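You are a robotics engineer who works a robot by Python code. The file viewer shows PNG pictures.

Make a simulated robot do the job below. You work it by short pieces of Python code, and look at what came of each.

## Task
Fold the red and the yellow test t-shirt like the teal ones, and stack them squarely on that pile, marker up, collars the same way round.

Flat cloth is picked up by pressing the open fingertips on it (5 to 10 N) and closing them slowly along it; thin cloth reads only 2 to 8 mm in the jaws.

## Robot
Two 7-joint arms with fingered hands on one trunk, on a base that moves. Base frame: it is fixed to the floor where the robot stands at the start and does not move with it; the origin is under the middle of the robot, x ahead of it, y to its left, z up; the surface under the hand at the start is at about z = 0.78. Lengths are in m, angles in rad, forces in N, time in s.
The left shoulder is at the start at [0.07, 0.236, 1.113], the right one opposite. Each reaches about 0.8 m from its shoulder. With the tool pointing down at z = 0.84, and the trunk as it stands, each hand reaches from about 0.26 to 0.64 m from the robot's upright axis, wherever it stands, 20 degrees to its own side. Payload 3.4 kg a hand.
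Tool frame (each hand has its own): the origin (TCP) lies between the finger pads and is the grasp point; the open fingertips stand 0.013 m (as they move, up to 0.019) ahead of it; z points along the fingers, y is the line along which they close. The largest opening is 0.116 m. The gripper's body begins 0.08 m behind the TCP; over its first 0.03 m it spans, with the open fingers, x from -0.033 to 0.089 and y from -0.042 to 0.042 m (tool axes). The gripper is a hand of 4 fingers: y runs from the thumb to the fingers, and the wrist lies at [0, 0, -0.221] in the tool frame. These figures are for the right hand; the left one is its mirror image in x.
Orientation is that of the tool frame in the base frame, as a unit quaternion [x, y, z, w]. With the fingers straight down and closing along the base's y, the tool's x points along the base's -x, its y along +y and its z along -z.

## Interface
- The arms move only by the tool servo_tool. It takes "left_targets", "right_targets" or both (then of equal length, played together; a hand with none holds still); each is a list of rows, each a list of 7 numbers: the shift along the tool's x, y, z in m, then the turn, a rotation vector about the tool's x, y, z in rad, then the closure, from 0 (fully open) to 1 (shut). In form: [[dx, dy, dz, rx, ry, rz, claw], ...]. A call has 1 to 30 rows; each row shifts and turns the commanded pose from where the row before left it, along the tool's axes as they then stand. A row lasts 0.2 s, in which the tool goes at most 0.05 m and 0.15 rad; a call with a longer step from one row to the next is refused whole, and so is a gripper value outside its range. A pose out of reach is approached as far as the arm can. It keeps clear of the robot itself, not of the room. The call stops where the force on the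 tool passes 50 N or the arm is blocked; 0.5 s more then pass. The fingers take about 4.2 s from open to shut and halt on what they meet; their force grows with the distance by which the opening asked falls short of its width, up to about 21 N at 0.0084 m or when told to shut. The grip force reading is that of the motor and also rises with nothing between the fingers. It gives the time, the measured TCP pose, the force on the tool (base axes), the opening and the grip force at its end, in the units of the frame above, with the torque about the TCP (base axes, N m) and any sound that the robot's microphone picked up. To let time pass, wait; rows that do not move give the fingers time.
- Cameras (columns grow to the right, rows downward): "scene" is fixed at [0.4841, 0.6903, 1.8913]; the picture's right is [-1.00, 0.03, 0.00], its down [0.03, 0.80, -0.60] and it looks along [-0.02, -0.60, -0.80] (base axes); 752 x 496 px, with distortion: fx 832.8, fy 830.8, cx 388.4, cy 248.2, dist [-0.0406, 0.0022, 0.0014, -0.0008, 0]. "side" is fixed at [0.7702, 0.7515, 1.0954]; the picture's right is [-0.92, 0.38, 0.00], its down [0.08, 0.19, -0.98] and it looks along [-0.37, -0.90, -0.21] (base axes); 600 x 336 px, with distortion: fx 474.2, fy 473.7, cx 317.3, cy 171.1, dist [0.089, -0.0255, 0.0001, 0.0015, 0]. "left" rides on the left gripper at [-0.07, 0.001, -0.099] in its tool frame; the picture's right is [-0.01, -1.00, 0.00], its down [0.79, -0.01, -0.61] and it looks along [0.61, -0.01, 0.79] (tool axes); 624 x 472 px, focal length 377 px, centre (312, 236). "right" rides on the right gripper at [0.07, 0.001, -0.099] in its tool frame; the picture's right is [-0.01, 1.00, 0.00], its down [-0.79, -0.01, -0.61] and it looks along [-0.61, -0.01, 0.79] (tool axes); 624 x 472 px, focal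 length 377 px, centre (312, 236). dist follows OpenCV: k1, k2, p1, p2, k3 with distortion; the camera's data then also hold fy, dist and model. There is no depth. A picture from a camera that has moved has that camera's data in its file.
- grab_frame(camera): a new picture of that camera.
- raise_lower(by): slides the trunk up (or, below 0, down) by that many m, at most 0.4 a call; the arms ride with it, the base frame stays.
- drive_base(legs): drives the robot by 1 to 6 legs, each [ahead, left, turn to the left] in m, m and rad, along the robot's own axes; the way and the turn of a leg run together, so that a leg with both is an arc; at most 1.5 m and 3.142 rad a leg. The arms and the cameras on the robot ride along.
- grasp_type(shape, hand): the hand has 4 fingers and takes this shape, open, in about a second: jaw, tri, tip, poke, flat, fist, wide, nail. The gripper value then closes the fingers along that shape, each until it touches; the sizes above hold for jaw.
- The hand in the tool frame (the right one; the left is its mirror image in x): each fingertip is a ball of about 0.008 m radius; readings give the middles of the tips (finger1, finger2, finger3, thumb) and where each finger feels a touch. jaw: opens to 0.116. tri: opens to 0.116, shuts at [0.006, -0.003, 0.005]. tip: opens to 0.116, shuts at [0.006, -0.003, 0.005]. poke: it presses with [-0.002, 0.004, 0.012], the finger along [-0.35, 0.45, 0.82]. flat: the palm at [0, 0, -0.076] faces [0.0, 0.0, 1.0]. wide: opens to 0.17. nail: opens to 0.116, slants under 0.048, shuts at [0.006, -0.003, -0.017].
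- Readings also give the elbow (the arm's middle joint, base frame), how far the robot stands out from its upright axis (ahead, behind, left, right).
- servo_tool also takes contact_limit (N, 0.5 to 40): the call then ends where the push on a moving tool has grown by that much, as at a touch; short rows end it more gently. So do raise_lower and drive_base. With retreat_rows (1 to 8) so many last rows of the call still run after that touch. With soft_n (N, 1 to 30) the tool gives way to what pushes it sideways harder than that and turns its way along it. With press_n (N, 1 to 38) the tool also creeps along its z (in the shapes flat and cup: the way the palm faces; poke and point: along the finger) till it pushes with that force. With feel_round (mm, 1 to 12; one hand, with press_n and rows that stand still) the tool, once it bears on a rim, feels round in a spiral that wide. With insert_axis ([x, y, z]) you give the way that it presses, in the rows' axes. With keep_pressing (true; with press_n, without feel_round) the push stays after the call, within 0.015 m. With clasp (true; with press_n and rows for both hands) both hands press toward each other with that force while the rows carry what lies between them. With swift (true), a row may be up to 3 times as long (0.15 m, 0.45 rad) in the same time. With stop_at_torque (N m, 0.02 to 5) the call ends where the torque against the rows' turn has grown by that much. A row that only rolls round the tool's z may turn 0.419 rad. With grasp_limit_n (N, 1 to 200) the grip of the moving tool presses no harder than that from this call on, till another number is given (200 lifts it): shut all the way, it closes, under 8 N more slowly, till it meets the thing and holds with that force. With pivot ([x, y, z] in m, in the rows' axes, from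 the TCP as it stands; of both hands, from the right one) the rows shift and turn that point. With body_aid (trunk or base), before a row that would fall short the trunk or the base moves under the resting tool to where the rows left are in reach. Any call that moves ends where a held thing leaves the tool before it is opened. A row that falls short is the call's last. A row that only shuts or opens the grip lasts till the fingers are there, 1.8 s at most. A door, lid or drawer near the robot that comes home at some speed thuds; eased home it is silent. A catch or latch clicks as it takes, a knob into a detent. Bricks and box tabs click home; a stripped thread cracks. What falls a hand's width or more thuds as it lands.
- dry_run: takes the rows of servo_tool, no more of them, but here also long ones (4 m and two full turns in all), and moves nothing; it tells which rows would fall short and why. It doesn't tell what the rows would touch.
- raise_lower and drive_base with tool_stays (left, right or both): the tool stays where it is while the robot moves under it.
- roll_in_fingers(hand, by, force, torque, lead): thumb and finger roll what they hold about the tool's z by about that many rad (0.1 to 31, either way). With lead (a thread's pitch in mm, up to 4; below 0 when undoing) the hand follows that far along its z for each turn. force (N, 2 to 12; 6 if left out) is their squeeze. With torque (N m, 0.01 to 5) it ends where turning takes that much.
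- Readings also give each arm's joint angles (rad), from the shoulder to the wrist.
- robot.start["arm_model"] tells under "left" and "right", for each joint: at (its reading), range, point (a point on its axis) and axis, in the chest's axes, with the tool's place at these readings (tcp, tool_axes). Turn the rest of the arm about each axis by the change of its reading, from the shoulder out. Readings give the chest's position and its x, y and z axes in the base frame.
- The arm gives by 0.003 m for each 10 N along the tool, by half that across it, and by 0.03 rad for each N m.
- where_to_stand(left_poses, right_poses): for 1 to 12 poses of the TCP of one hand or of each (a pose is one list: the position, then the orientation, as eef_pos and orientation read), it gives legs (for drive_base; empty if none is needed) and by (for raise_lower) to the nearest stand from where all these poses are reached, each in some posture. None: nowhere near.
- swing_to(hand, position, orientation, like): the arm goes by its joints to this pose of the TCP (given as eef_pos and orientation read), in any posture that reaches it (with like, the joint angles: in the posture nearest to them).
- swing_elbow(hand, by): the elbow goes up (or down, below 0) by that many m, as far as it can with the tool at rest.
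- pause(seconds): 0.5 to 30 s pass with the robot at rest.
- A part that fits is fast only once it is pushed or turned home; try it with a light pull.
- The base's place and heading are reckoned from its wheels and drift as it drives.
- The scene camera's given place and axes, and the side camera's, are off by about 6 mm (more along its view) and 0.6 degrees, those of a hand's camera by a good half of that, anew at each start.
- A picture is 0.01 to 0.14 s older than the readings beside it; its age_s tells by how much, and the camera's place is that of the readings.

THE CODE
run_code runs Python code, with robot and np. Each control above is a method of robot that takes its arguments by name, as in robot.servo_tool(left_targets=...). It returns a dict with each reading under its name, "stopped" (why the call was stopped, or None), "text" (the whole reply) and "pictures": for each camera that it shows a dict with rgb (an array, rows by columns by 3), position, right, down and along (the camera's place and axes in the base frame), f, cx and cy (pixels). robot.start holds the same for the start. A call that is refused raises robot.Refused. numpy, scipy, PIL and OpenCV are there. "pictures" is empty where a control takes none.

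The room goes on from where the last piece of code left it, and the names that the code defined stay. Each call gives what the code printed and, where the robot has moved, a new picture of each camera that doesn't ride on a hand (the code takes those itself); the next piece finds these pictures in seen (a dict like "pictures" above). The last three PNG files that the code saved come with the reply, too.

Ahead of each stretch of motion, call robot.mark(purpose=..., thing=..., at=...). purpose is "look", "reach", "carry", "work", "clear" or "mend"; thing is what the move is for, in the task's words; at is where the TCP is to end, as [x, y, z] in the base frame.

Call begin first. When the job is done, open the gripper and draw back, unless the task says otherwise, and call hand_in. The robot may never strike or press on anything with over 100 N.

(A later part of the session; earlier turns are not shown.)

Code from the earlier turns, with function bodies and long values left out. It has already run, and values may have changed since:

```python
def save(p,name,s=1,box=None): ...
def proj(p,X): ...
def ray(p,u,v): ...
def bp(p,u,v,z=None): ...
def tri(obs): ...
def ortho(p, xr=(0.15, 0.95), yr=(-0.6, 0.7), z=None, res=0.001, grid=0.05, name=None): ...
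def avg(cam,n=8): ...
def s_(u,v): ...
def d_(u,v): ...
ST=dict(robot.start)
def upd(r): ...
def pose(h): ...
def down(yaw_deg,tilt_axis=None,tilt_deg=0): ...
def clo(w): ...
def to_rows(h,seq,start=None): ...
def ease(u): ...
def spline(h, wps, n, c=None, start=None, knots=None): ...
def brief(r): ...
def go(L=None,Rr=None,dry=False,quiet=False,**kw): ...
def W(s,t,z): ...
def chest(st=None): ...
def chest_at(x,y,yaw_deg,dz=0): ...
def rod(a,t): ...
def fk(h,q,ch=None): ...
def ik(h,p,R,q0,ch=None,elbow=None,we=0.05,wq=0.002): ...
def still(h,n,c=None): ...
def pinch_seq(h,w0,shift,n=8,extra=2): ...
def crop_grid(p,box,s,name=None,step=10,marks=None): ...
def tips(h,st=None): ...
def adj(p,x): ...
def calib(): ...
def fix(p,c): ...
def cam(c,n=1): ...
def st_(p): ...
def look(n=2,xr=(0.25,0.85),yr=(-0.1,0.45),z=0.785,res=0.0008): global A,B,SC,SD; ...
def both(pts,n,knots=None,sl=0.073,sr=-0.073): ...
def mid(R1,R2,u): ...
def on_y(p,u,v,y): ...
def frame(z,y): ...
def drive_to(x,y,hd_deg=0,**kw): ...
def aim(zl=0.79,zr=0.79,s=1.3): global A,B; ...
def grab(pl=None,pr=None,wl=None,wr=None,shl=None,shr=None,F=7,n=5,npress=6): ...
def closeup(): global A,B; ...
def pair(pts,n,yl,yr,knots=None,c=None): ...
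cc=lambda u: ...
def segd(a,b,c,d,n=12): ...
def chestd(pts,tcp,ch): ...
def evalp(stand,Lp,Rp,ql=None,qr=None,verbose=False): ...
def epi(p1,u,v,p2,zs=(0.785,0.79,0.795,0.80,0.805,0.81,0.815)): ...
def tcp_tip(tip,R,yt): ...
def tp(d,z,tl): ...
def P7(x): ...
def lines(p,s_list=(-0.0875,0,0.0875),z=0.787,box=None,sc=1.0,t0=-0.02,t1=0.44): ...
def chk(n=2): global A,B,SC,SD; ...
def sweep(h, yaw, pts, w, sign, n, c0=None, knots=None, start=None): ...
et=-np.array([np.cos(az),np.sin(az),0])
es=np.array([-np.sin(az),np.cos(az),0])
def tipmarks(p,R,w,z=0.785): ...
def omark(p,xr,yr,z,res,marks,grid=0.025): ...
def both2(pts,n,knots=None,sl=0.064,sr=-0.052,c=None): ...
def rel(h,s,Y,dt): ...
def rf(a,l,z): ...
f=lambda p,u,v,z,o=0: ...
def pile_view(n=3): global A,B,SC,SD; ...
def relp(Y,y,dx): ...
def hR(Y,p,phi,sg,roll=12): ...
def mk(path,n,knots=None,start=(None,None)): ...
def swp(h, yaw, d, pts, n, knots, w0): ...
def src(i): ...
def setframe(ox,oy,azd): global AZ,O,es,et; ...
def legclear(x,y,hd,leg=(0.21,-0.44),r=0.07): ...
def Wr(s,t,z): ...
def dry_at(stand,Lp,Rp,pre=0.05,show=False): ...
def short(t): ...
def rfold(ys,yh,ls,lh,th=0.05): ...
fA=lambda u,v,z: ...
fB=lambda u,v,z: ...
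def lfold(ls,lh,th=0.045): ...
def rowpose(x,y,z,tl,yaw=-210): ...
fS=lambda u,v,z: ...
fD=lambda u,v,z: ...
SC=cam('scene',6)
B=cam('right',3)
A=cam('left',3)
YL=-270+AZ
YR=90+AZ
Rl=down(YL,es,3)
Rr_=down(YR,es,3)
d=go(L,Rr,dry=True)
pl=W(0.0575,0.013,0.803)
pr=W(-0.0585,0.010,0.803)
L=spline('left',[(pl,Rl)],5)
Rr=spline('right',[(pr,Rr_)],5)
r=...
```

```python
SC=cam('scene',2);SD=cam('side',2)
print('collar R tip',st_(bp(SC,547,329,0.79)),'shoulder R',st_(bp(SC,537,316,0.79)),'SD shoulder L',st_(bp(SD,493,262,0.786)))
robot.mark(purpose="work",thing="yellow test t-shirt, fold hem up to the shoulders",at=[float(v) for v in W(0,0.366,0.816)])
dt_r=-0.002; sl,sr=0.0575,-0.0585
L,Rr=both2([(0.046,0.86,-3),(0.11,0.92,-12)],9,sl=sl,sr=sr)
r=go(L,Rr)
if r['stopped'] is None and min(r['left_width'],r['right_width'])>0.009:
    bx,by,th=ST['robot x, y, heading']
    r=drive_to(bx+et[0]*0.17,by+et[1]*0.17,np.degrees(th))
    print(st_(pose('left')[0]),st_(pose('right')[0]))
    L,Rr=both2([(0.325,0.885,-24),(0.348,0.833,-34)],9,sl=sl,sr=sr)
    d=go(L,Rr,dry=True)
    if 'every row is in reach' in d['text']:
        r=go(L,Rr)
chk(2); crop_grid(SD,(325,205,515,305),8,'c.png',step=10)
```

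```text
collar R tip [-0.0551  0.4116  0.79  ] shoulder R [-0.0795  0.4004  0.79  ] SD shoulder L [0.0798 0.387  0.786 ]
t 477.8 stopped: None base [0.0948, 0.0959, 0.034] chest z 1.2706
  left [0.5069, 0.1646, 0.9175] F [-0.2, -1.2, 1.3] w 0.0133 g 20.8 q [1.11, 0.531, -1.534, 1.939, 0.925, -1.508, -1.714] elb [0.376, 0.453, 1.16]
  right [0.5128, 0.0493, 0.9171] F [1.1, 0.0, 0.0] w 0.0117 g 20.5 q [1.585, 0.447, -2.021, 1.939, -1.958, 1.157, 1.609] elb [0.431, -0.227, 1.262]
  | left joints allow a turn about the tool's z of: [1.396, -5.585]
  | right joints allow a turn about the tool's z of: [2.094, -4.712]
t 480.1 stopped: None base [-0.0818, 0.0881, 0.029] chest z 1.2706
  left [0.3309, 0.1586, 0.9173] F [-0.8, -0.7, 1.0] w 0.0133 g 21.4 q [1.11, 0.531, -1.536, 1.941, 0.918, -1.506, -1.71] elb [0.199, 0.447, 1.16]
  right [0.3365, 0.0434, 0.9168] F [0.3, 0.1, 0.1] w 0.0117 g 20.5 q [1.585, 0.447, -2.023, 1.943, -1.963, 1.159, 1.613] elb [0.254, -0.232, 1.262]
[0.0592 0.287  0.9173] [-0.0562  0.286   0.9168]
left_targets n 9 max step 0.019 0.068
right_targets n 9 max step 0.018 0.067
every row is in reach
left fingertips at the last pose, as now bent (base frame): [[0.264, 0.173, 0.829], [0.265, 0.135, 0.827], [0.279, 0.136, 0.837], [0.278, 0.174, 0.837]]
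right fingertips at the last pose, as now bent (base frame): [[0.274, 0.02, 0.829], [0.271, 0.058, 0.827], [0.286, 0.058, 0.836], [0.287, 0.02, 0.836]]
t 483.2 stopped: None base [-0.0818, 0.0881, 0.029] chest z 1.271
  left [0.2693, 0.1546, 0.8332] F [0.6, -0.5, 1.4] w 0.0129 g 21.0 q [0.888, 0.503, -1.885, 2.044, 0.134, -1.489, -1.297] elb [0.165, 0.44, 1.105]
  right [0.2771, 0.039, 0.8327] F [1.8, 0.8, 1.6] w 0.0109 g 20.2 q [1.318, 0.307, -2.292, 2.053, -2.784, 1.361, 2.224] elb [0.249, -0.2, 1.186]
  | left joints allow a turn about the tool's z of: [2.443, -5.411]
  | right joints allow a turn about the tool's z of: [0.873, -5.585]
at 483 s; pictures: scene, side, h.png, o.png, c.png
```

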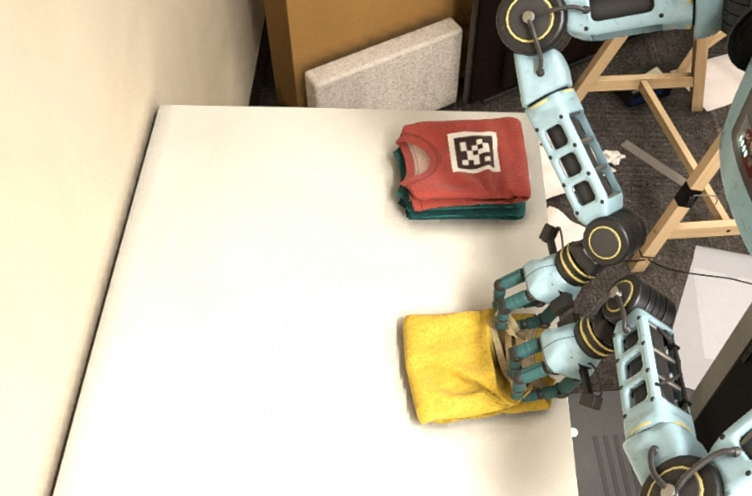

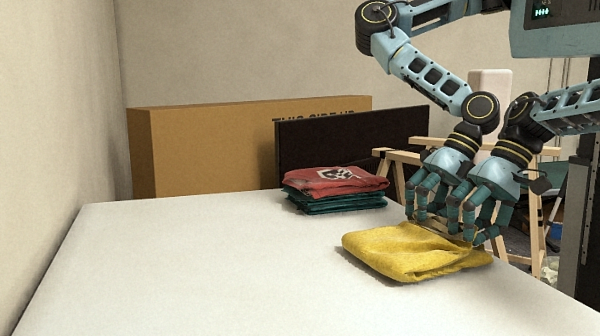

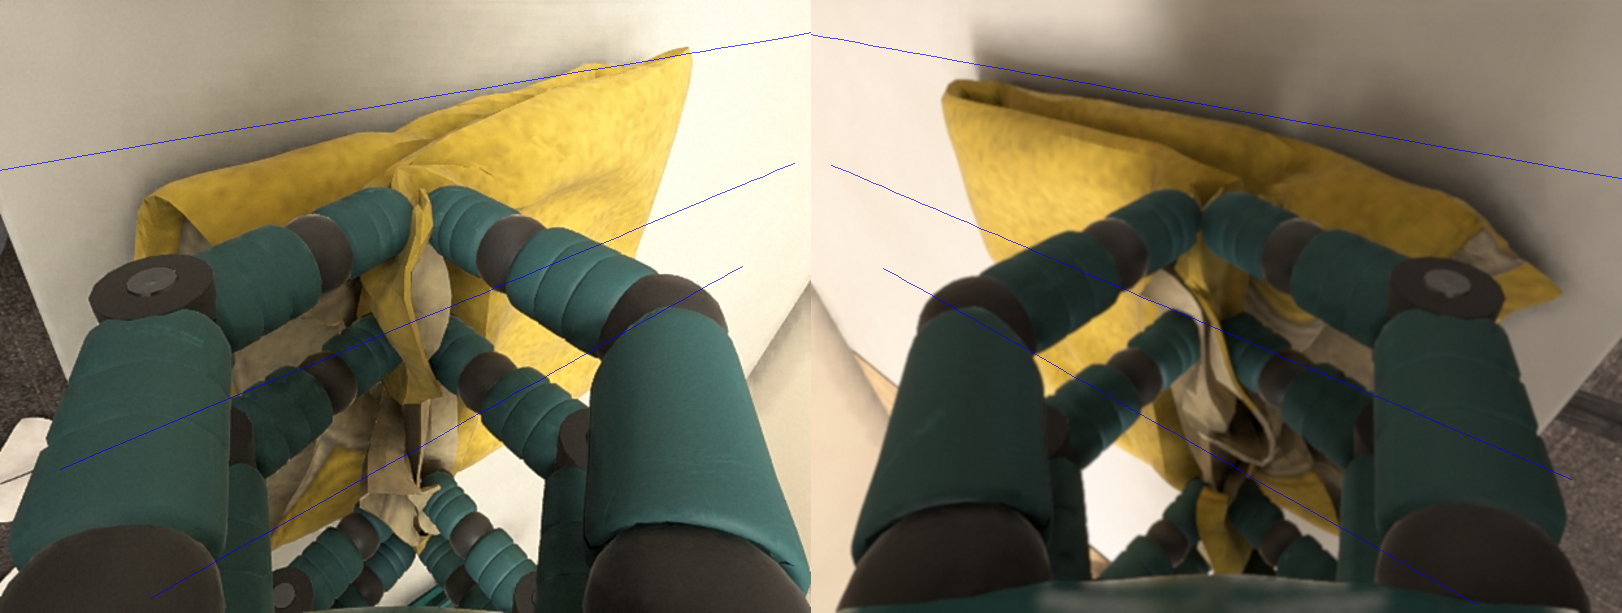

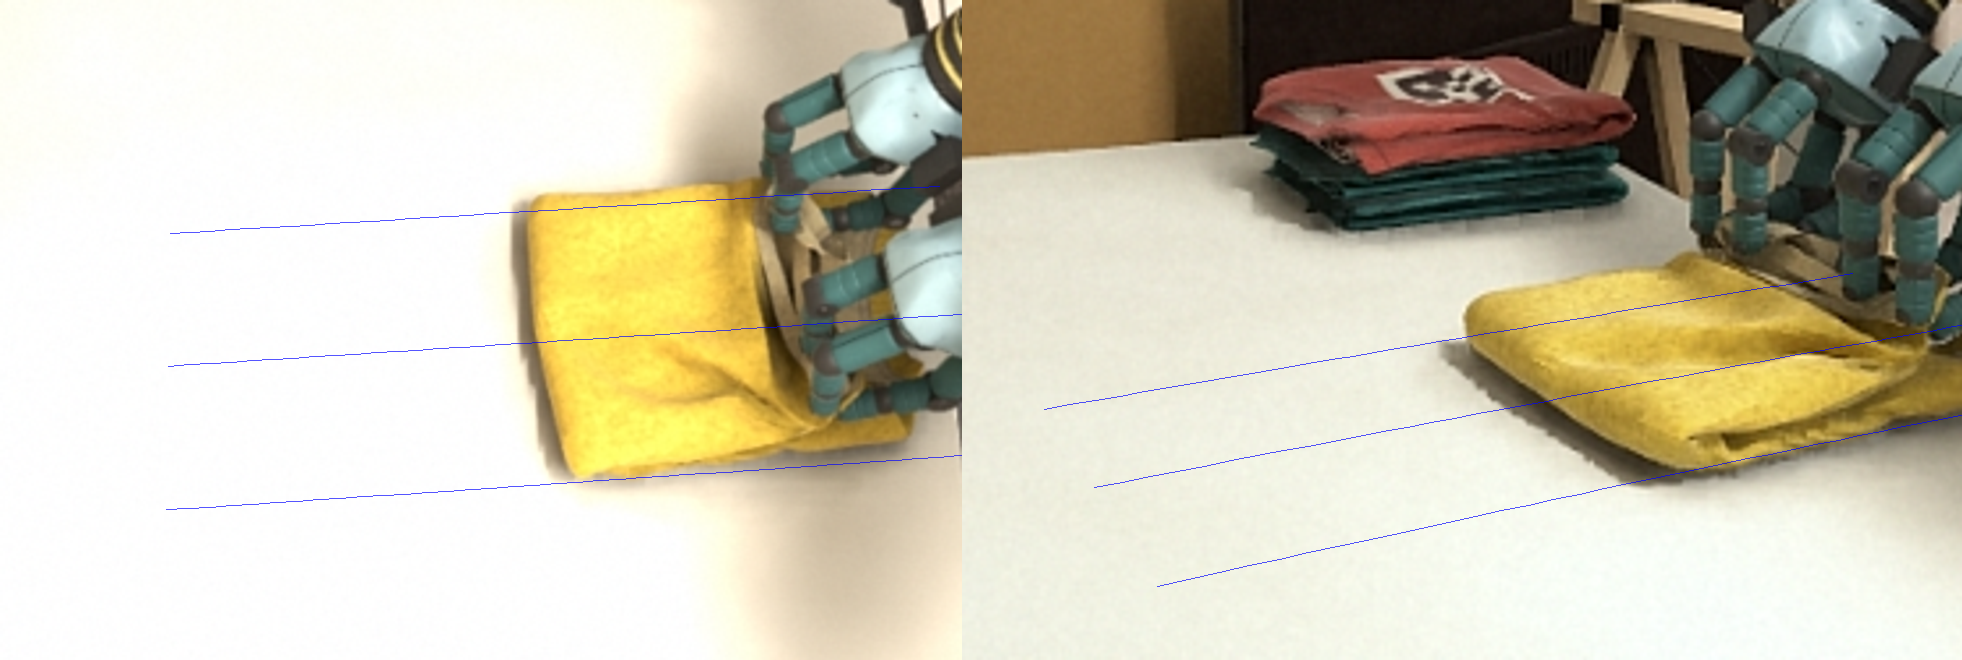

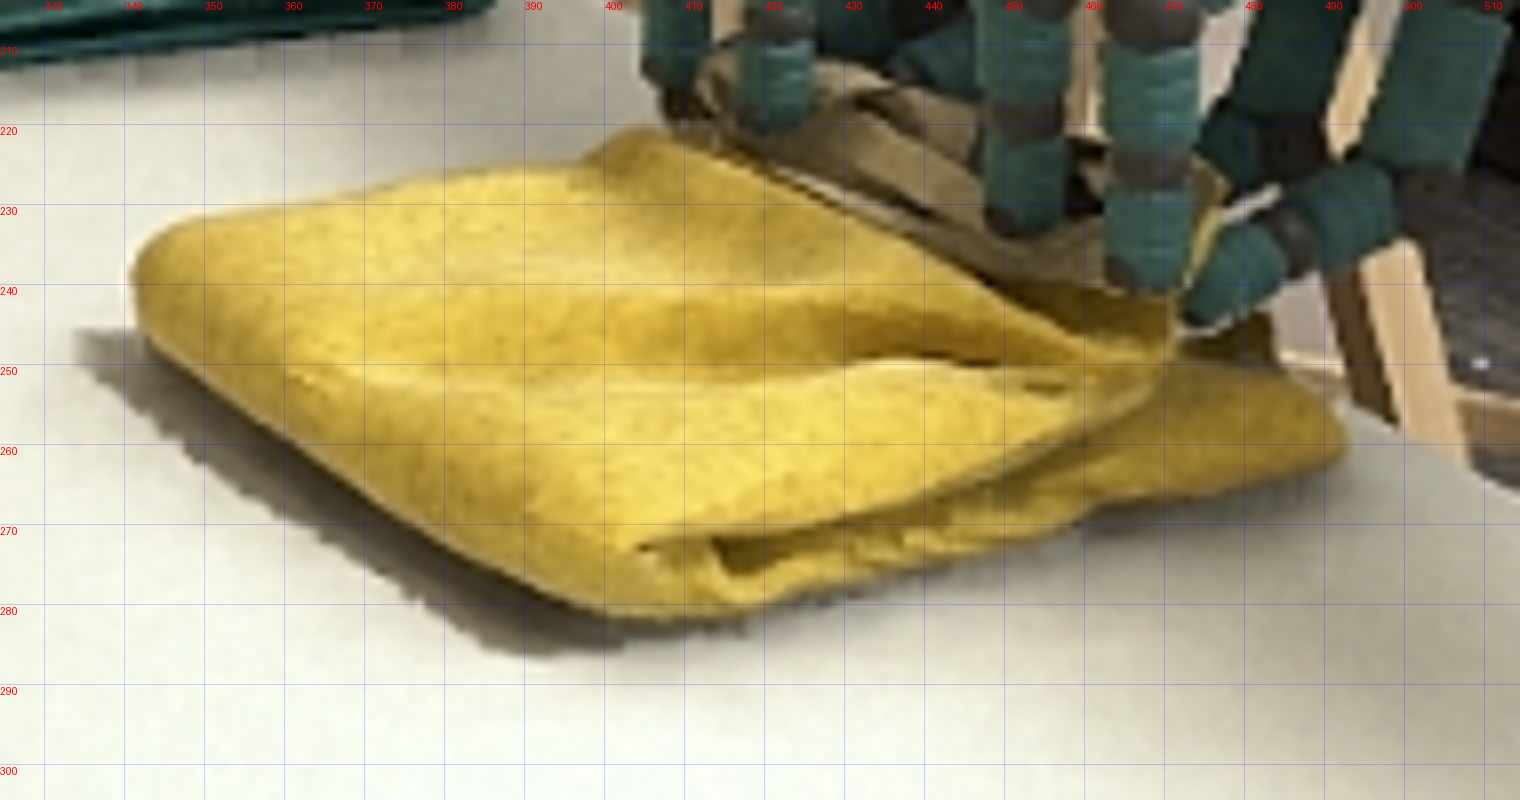

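```python
for u,v in [(404,322),(406,365),(412,395),(420,419)]: print('SC',st_(bp(SC,u,v,0.80)))
for u,v in [(341,240),(360,255),(398,275)]: print('SD',st_(bp(SD,u,v,0.80)))
print('A',[st_(fA(u,v,0.80)) for u,v in [(690,55),(665,170),(630,260),(590,390)]])
print('B',[st_(fB(u,v,0.803)) for u,v in [(943,97),(965,185),(995,258),(1075,420)]])
print('B collar R tip',st_(fB(1562,293,0.787)),'A shoulder L',st_(fA(140,205,0.79)))
print('front hem edge',[st_(bp(SC,u,v,0.825)) for u,v in [(491,320),(492,350),(500,385),(510,400)]])
```

```text
SC [-0.0775  0.1928  0.8   ]
SC [-0.0034  0.1894  0.8   ]
SC [0.0459 0.1938 0.8   ]
SC [0.084  0.2016 0.8   ]
SD [-0.0769  0.1894  0.8   ]
SD [-0.0026  0.1858  0.8   ]
SD [0.0868 0.1989 0.8   ]
A [array([0.0906, 0.1907, 0.8   ]), array([0.041 , 0.1796, 0.8   ]), array([-0.0069,  0.1836,  0.8   ]), array([-0.108 ,  0.1786,  0.8   ])]
B [array([-0.0773,  0.1917,  0.803 ]), array([-0.0381,  0.1855,  0.803 ]), array([-0.0005,  0.1905,  0.803 ]), array([0.1038, 0.2202, 0.803 ])]
B collar R tip [-0.0581  0.4166  0.787 ] A shoulder L [0.0749 0.3964 0.79  ]
front hem edge [array([-0.0564,  0.3212,  0.825 ]), array([-0.0054,  0.315 ,  0.825 ]), array([0.0518, 0.318 , 0.825 ]), array([0.0761, 0.3284, 0.825 ])]
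at 483 s; pictures: none, as the robot has not moved
```

```python
dt_r=0.005
L,Rr=both2([(0.372,0.815,-38)],4,sl=sl,sr=sr)
L+=rel('left',sl+0.001,YL,-0.020); Rr+=rel('right',sr-0.001,YR,-0.015)
L2=spline('left',[(W(0.06,0.325,0.874),down(YL,es,-3)),(W(0.06,0.215,0.858),down(YL,es,3))],9,start=L[-1][:2],c=clo(0.046))
R2=spline('right',[(W(-0.058,0.328,0.874),down(YR,es,-3)),(W(-0.057,0.213,0.858),down(YR,es,3))],9,start=Rr[-1][:2],c=clo(0.046))
d=go(L+L2,Rr+R2,dry=True)
if 'every row is in reach' in d['text']:
    r=go(L[:4],Rr[:4],quiet=True)
    robot.mark(purpose="reach",thing="yellow test t-shirt, folded packet at its crease",at=[float(v) for v in W(0,0.215,0.80)])
    r=go(L[4:]+L2,Rr[4:]+R2)
    chk(3); crop_grid(SD,(325,205,515,305),8,'c.png',step=10)
```

```text
left_targets n 21 max step 0.032 0.087
right_targets n 21 max step 0.034 0.087
every row is in reach
left fingertips at the last pose, as now bent (base frame): [[0.396, 0.181, 0.858], [0.396, 0.143, 0.857], [0.412, 0.143, 0.855], [0.412, 0.181, 0.856]]
right fingertips at the last pose, as now bent (base frame): [[0.405, 0.027, 0.858], [0.402, 0.065, 0.857], [0.418, 0.065, 0.855], [0.42, 0.027, 0.855]]
t 488.4 stopped: None base [-0.0818, 0.0881, 0.029] chest z 1.2696
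  left [0.403, 0.1618, 0.8583] F [-1.3, -0.9, 0.0] w 0.0464 g 0.0 q [1.093, 0.297, -1.473, 1.258, 1.192, -1.419, -2.168] elb [0.217, 0.387, 1.148]
  right [0.4089, 0.0453, 0.8584] F [-0.6, 0.1, -0.1] w 0.046 g 0.0 q [1.461, 0.23, -2.044, 1.257, -1.473, 1.089, 1.004] elb [0.263, -0.174, 1.227]
  | left joints allow a turn about the tool's z of: [0.873, -5.585]
  | right joints allow a turn about the tool's z of: [2.094, -3.84]
at 488 s; pictures: scene, side, h.png, o.png, c.png
```

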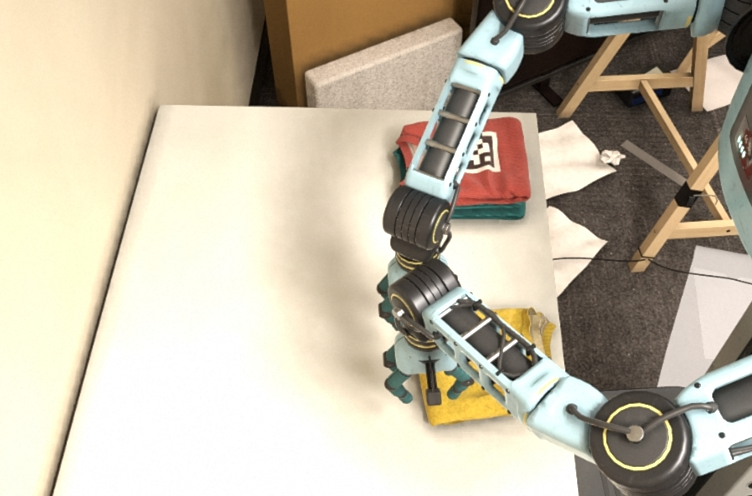

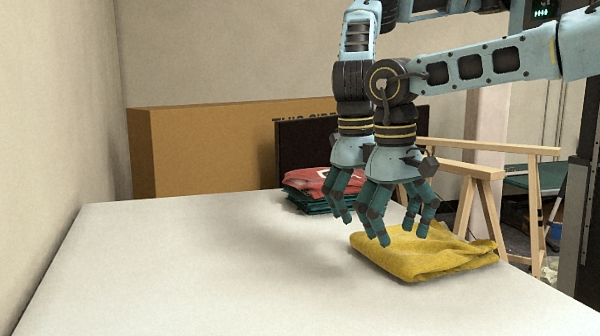

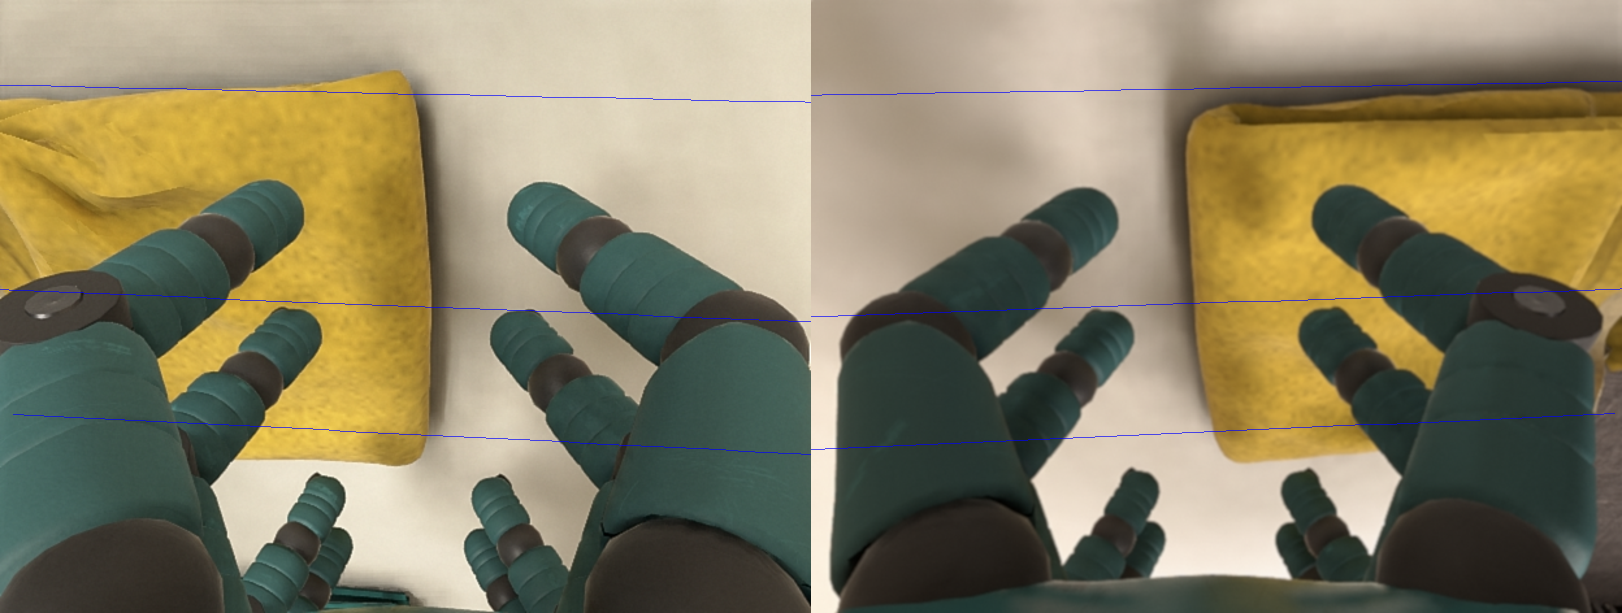

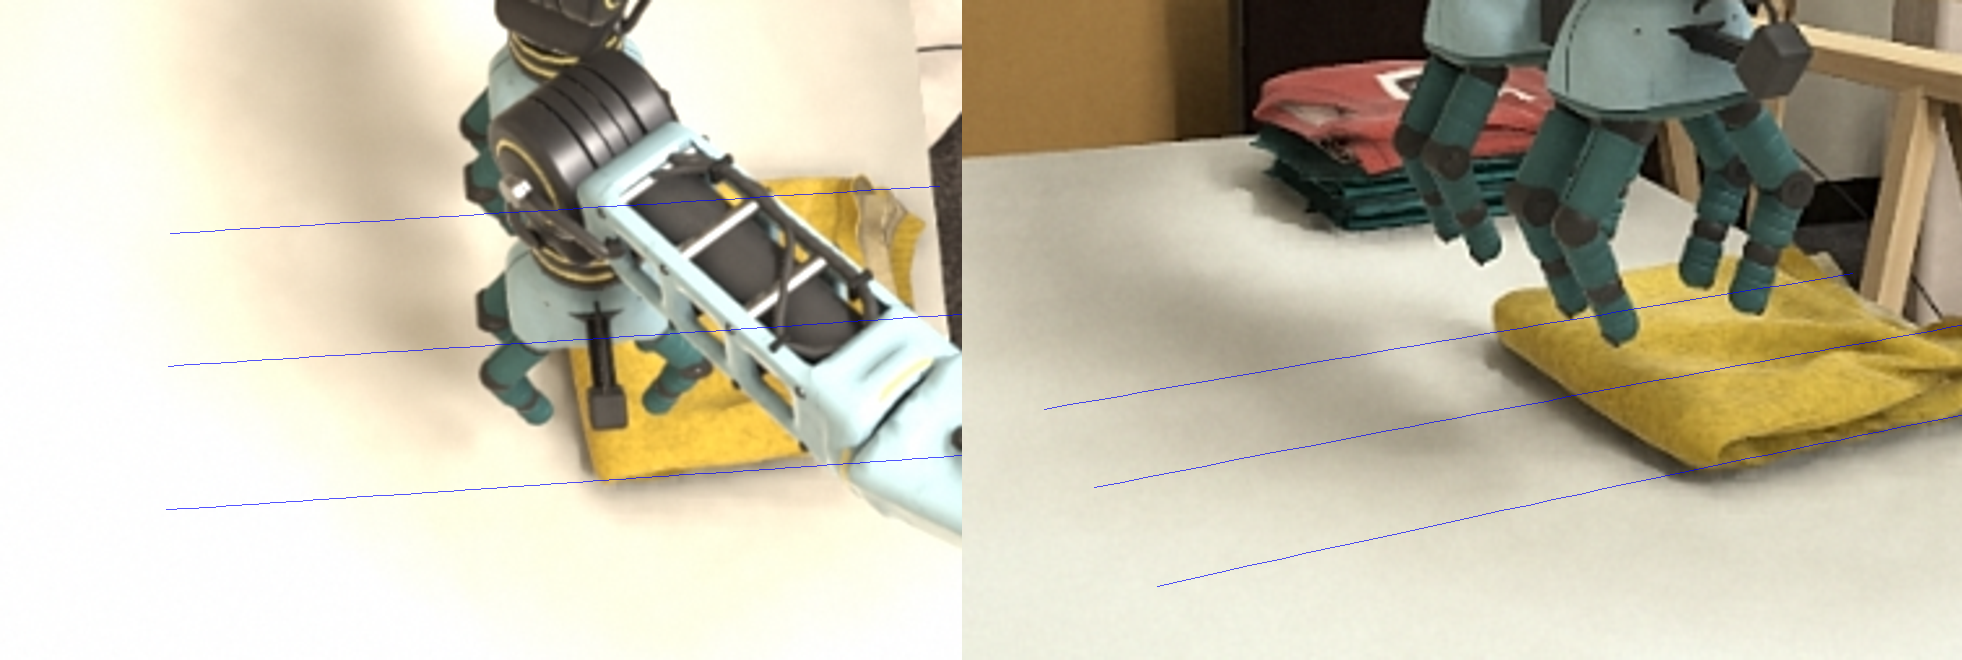

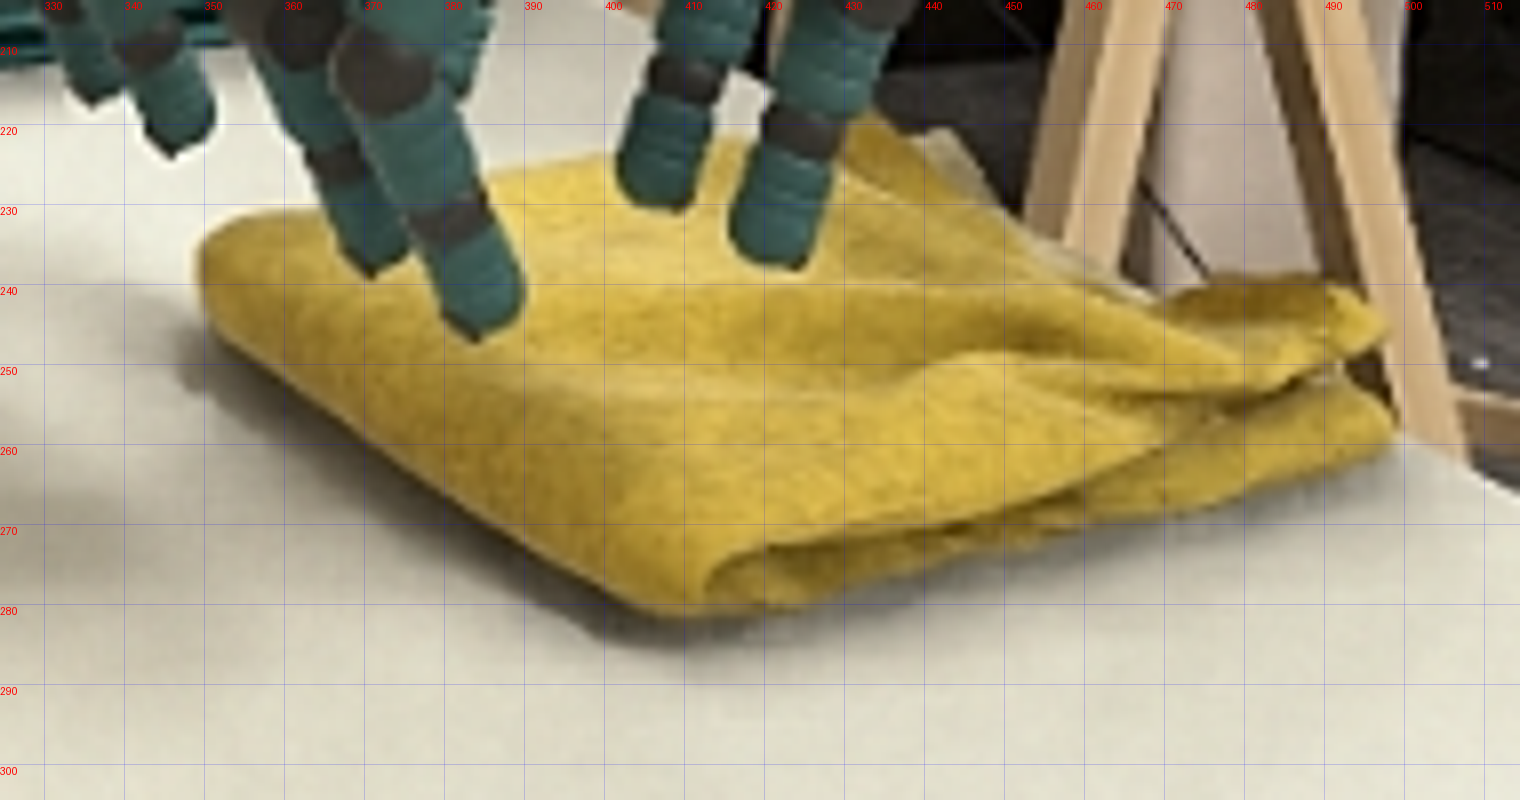

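```python
print('A',[st_(fA(u,v,0.797)) for u,v in [(407,80),(420,120),(428,200),(431,300)]],'left side',[st_(fA(u,v,0.80)) for u,v in [(395,72),(300,88),(100,98)]])
print('B',[st_(fB(u,v,0.799)) for u,v in [(1188,135),(1189,220),(1196,320),(1210,410)]],'right side',[st_(fB(u,v,z)) for u,v,z in [(1225,104,0.795),(1400,96,0.788),(1580,90,0.788),(1400,123,0.812)]])
print('SC collar tip',fS(922,220,0.79),'hem corner',fS(870,180,0.815))
aim(0.8,0.8)
```

```text
A [array([0.0937, 0.2179, 0.797 ]), array([0.0819, 0.2137, 0.797 ]), array([0.0546, 0.2102, 0.797 ]), array([0.0108, 0.2075, 0.797 ])] left side [array([0.0966, 0.2213, 0.8   ]), array([0.0915, 0.2504, 0.8   ]), array([0.0873, 0.3149, 0.8   ])]
B [array([-0.0763,  0.2077,  0.799 ]), array([-0.0461,  0.2069,  0.799 ]), array([-0.    ,  0.2081,  0.799 ]), array([0.0563, 0.2132, 0.799 ])] right side [array([-0.0845,  0.2199,  0.795 ]), array([-0.0842,  0.2788,  0.788 ]), array([-0.0851,  0.3404,  0.788 ]), array([-0.0828,  0.2706,  0.812 ])]
SC collar tip [-0.062   0.4248  0.79  ] hem corner [-0.0767  0.3925  0.815 ]
at 488 s; pictures: h.png
```

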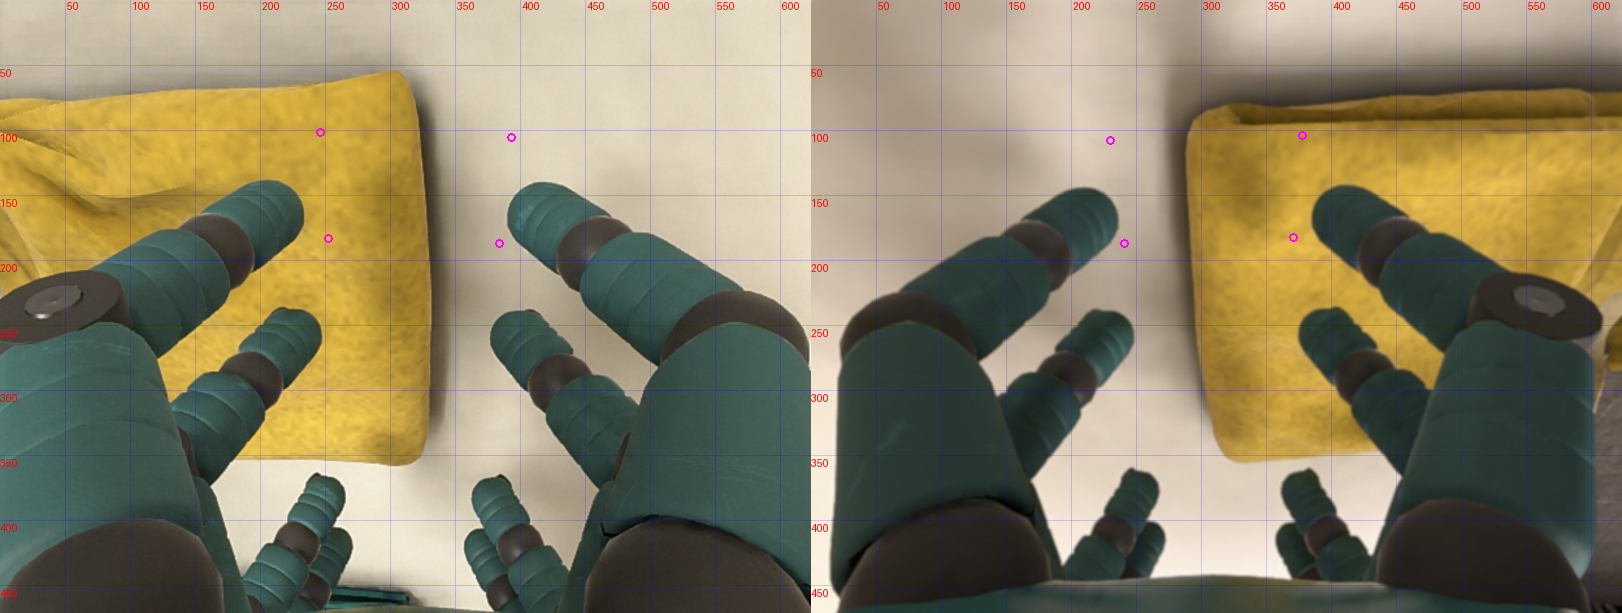

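```python
pl=W(0.062,0.226,0.808);pr=W(-0.054,0.222,0.808)
L=spline('left',[(pl,down(YL,es,7))],6,c=clo(0.046)); Rr=spline('right',[(pr,down(YR,es,7))],6,c=clo(0.046))
r=go(L,Rr,quiet=True); print(r['stopped'],r['left_eef_pos'],r['right_eef_pos'],r['left_force'],r['right_force'])
r=go(still('left',8),still('right',8),press_n=7,quiet=True); print(r['left_eef_pos'],r['left_force'],r['right_eef_pos'],r['right_force'])
print(tips('left').round(4),tips('right').round(4))
A=cam('left',2);B=cam('right',2)
save(np.hstack([A['rgb'],B['rgb']]),'h.png',1.3)
```

```text
None [0.3922, 0.1634, 0.808] [0.4012, 0.0479, 0.8083] [-1.6, -1.1, 1.5] [0.0, -0.5, 0.2]
[0.3908, 0.1638, 0.7985] [-0.9, -1.4, 2.7] [0.3997, 0.0481, 0.7981] [-0.5, 0.1, 4.2]
[[0.359  0.1815 0.7981]
 [0.3599 0.1428 0.7977]
 [0.4219 0.1459 0.7901]
 [0.4195 0.1838 0.7898]] [[0.3692 0.0285 0.7971]
 [0.3676 0.0658 0.7972]
 [0.4292 0.0679 0.7903]
 [0.4302 0.0305 0.7896]]
at 492 s; pictures: scene, side, h.png
```

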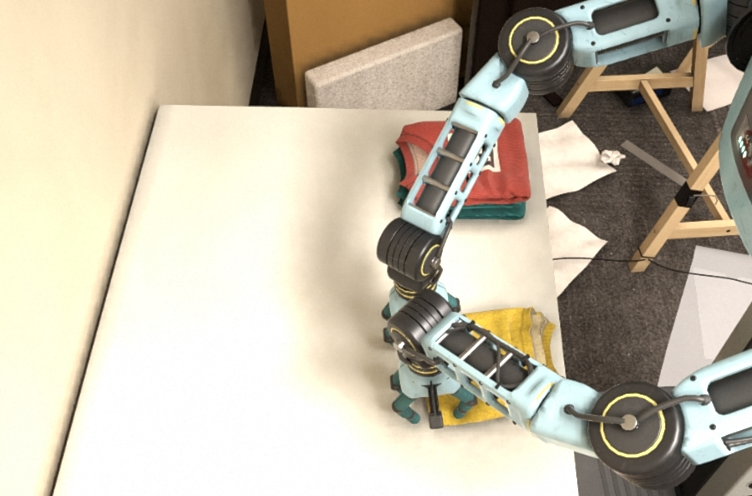

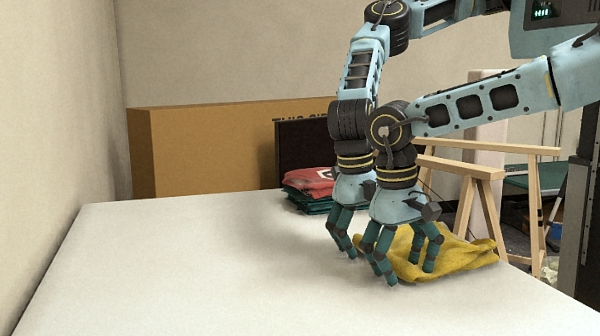

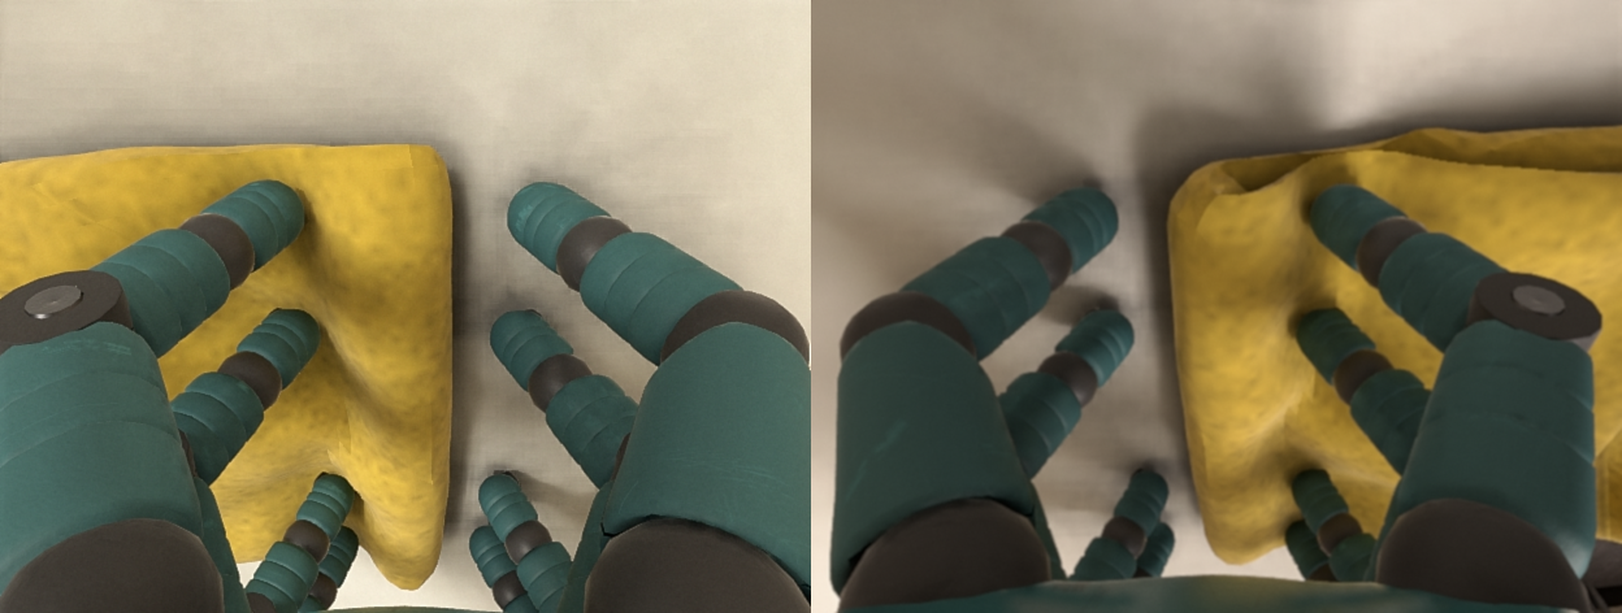

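```python
r=go(still('left',2)+pinch_seq('left',0.046,et*0.021,n=10),still('right',2)+pinch_seq('right',0.046,et*0.021,n=10),press_n=7)
print(r['left_fingertips'],r['right_fingertips'])
closeup()
SD=cam('side',3);crop_grid(SD,(325,205,515,305),8,'c.png',step=10)
```

```text
t 495.1 stopped: None base [-0.0818, 0.0881, 0.029] chest z 1.2697
  left [0.3702, 0.162, 0.7963] F [0.2, -1.2, 6.7] w 0.0148 g 20.6 q [0.976, 0.271, -1.503, 1.18, 1.162, -1.333, -2.192] elb [0.202, 0.379, 1.119]
  right [0.3786, 0.0478, 0.7969] F [1.6, 0.4, 6.4] w 0.0175 g 21.4 q [1.314, 0.168, -2.066, 1.131, -1.473, 1.045, 0.969] elb [0.255, -0.158, 1.187]
  | left joints allow a turn about the tool's z of: [0.698, -5.585]
  | right joints allow a turn about the tool's z of: [2.094, -3.84]
[[-0.0188, 0.008, 0.0019], [0.0181, 0.0082, 0.001], [0.019, -0.0102, 0.0031], [-0.0175, -0.0112, 0.0031]] [[0.0184, 0.0068, 0.0011], [-0.0195, 0.0079, 0.0003], [-0.0188, -0.011, 0.0033], [0.0196, -0.0121, 0.0019]]
at 496 s; pictures: scene, side, h.png, c.png
```

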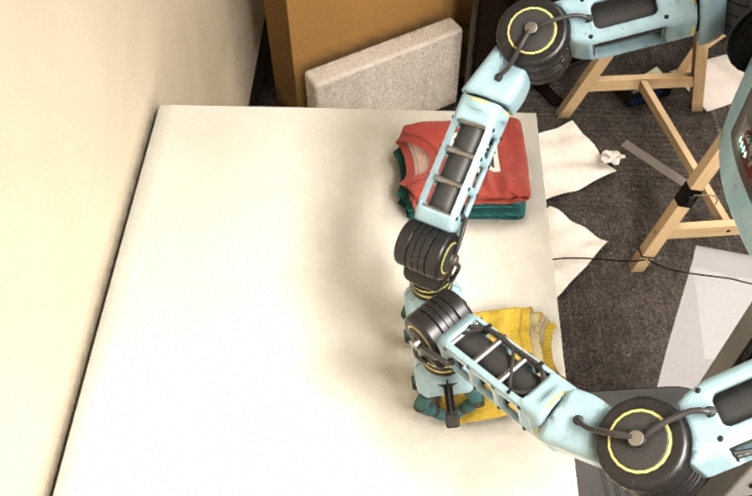

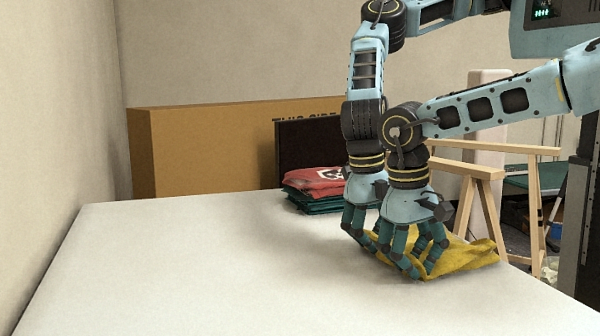

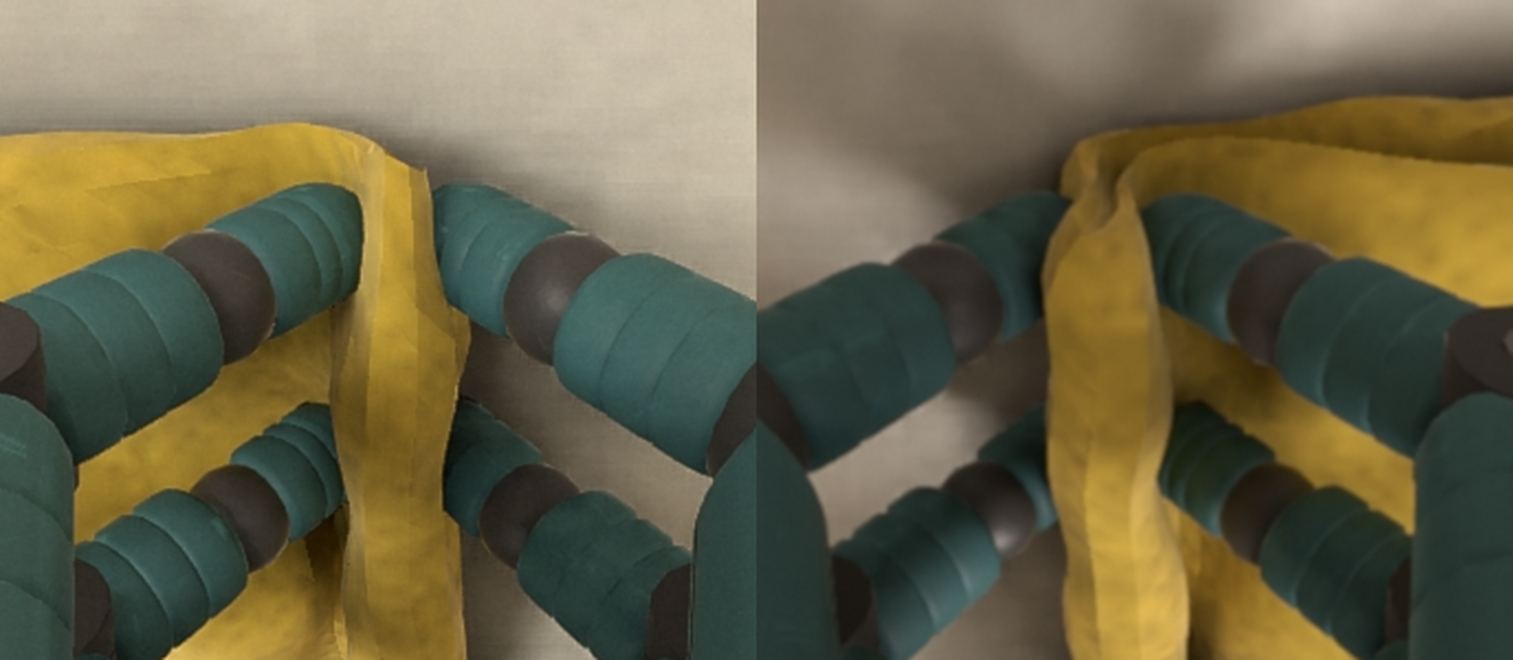

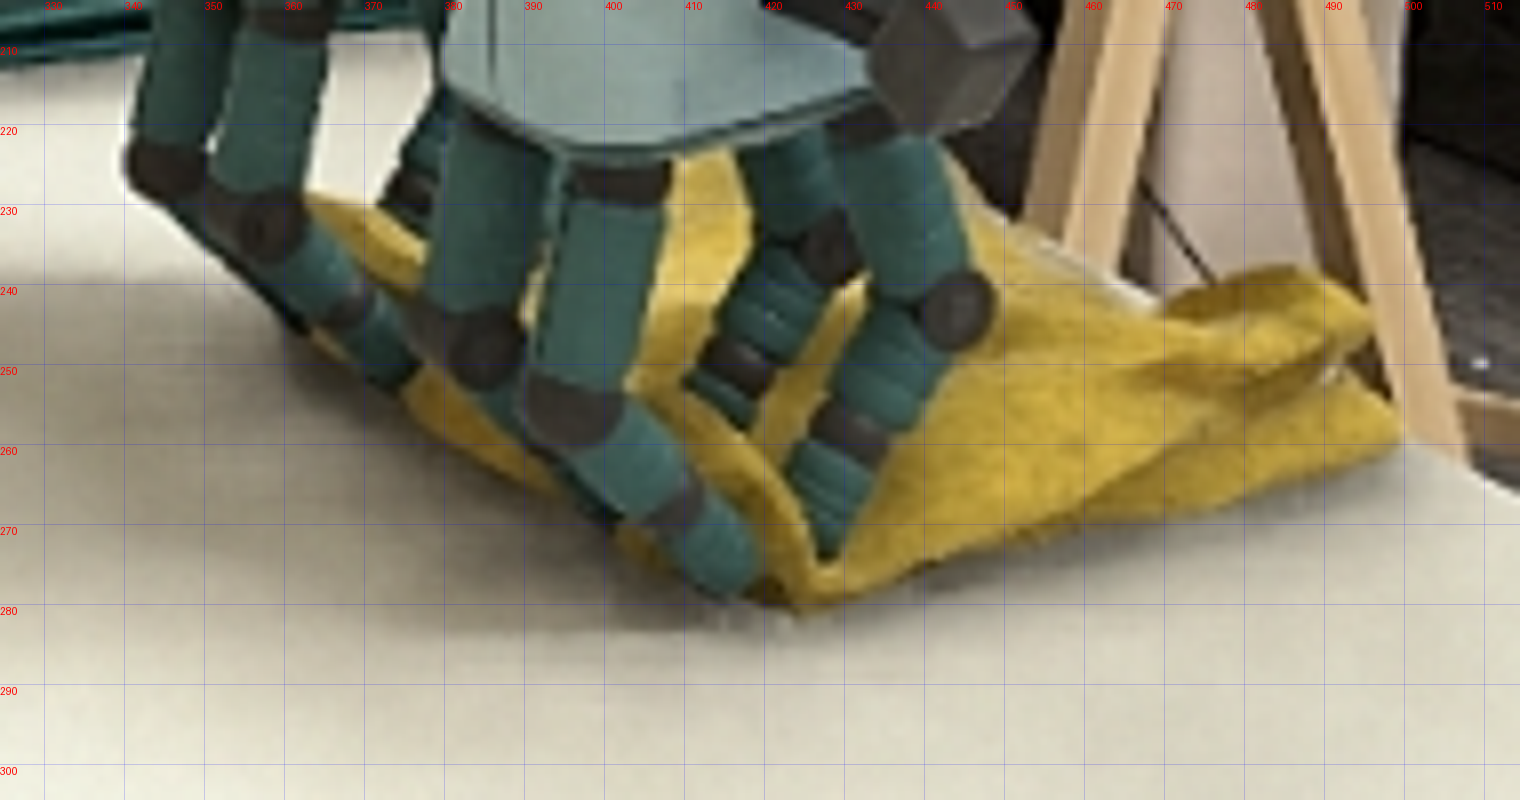

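```python
robot.mark(purpose="carry",thing="yellow test t-shirt, folded, to the pile",at=[0.245,-0.272,0.875])
hd=np.degrees(ST['robot x, y, heading'][2]); lv=rf(0,1,0)-rf(0,0,0)
pl,_=pose('left');pr,_=pose('right')
L=spline('left',[(pl+et*0.012+[0,0,0.10],down(YL,es,-2)),(rf(0.56,0.0585,1.078),down(-270+hd,lv,-20))],12)
Rr=spline('right',[(pr+et*0.012+[0,-0.002,0.10],down(YR,es,-2)),(rf(0.56,-0.0585,1.078),down(90+hd,lv,-20))],12)
d=go(L,Rr,dry=True)
if 'every row is in reach' in d['text']:
    r=go(L,Rr)
    if r['stopped'] is None and min(r['left_width'],r['right_width'])>0.012:
        r=drive_to(-0.16,-0.269,0)
A=cam('left',1);B=cam('right',1);SC=cam('scene',1);SD=cam('side',1)
save(np.hstack([A['rgb'],B['rgb']]),'h.png',1.3)
crop_grid(SD,(240,40,460,240),5.5,'c.png',step=20)
```

```text
left_targets n 12 max step 0.04 0.06
right_targets n 12 max step 0.04 0.061
every row is in reach
left fingertips at the last pose, as now bent (base frame): [[0.47, 0.181, 1.071], [0.47, 0.143, 1.072], [0.489, 0.144, 1.076], [0.488, 0.181, 1.076]]
right fingertips at the last pose, as now bent (base frame): [[0.473, 0.027, 1.073], [0.471, 0.065, 1.072], [0.49, 0.065, 1.077], [0.491, 0.027, 1.078]]
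t 498.9 stopped: None base [-0.0818, 0.0881, 0.029] chest z 1.2714
  left [0.4772, 0.1625, 1.0755] F [-1.0, -1.2, 0.8] w 0.014 g 21.1 q [1.391, 0.384, -1.302, 1.552, 1.084, -1.614, -2.049] elb [0.237, 0.412, 1.232]
  right [0.4794, 0.0458, 1.0764] F [1.0, 0.7, 0.0] w 0.0168 g 21.3 q [1.887, 0.386, -1.922, 1.574, -1.607, 1.21, 1.201] elb [0.249, -0.215, 1.344]
  | left joints allow a turn about the tool's z of: [1.047, -5.76]
  | right joints allow a turn about the tool's z of: [1.745, -4.189]
t 501.5 stopped: None base [-0.1606, -0.2802, -0.004] chest z 1.2714
  left [0.4044, -0.2235, 1.0745] F [0.1, -0.9, 0.7] w 0.014 g 21.2 q [1.389, 0.384, -1.302, 1.552, 1.082, -1.613, -2.049] elb [0.172, 0.032, 1.232]
  right [0.4024, -0.3402, 1.0757] F [0.9, 0.4, 0.6] w 0.0168 g 20.9 q [1.887, 0.386, -1.922, 1.574, -1.609, 1.208, 1.201] elb [0.162, -0.595, 1.344]
at 502 s; pictures: scene, side, h.png, c.png
```

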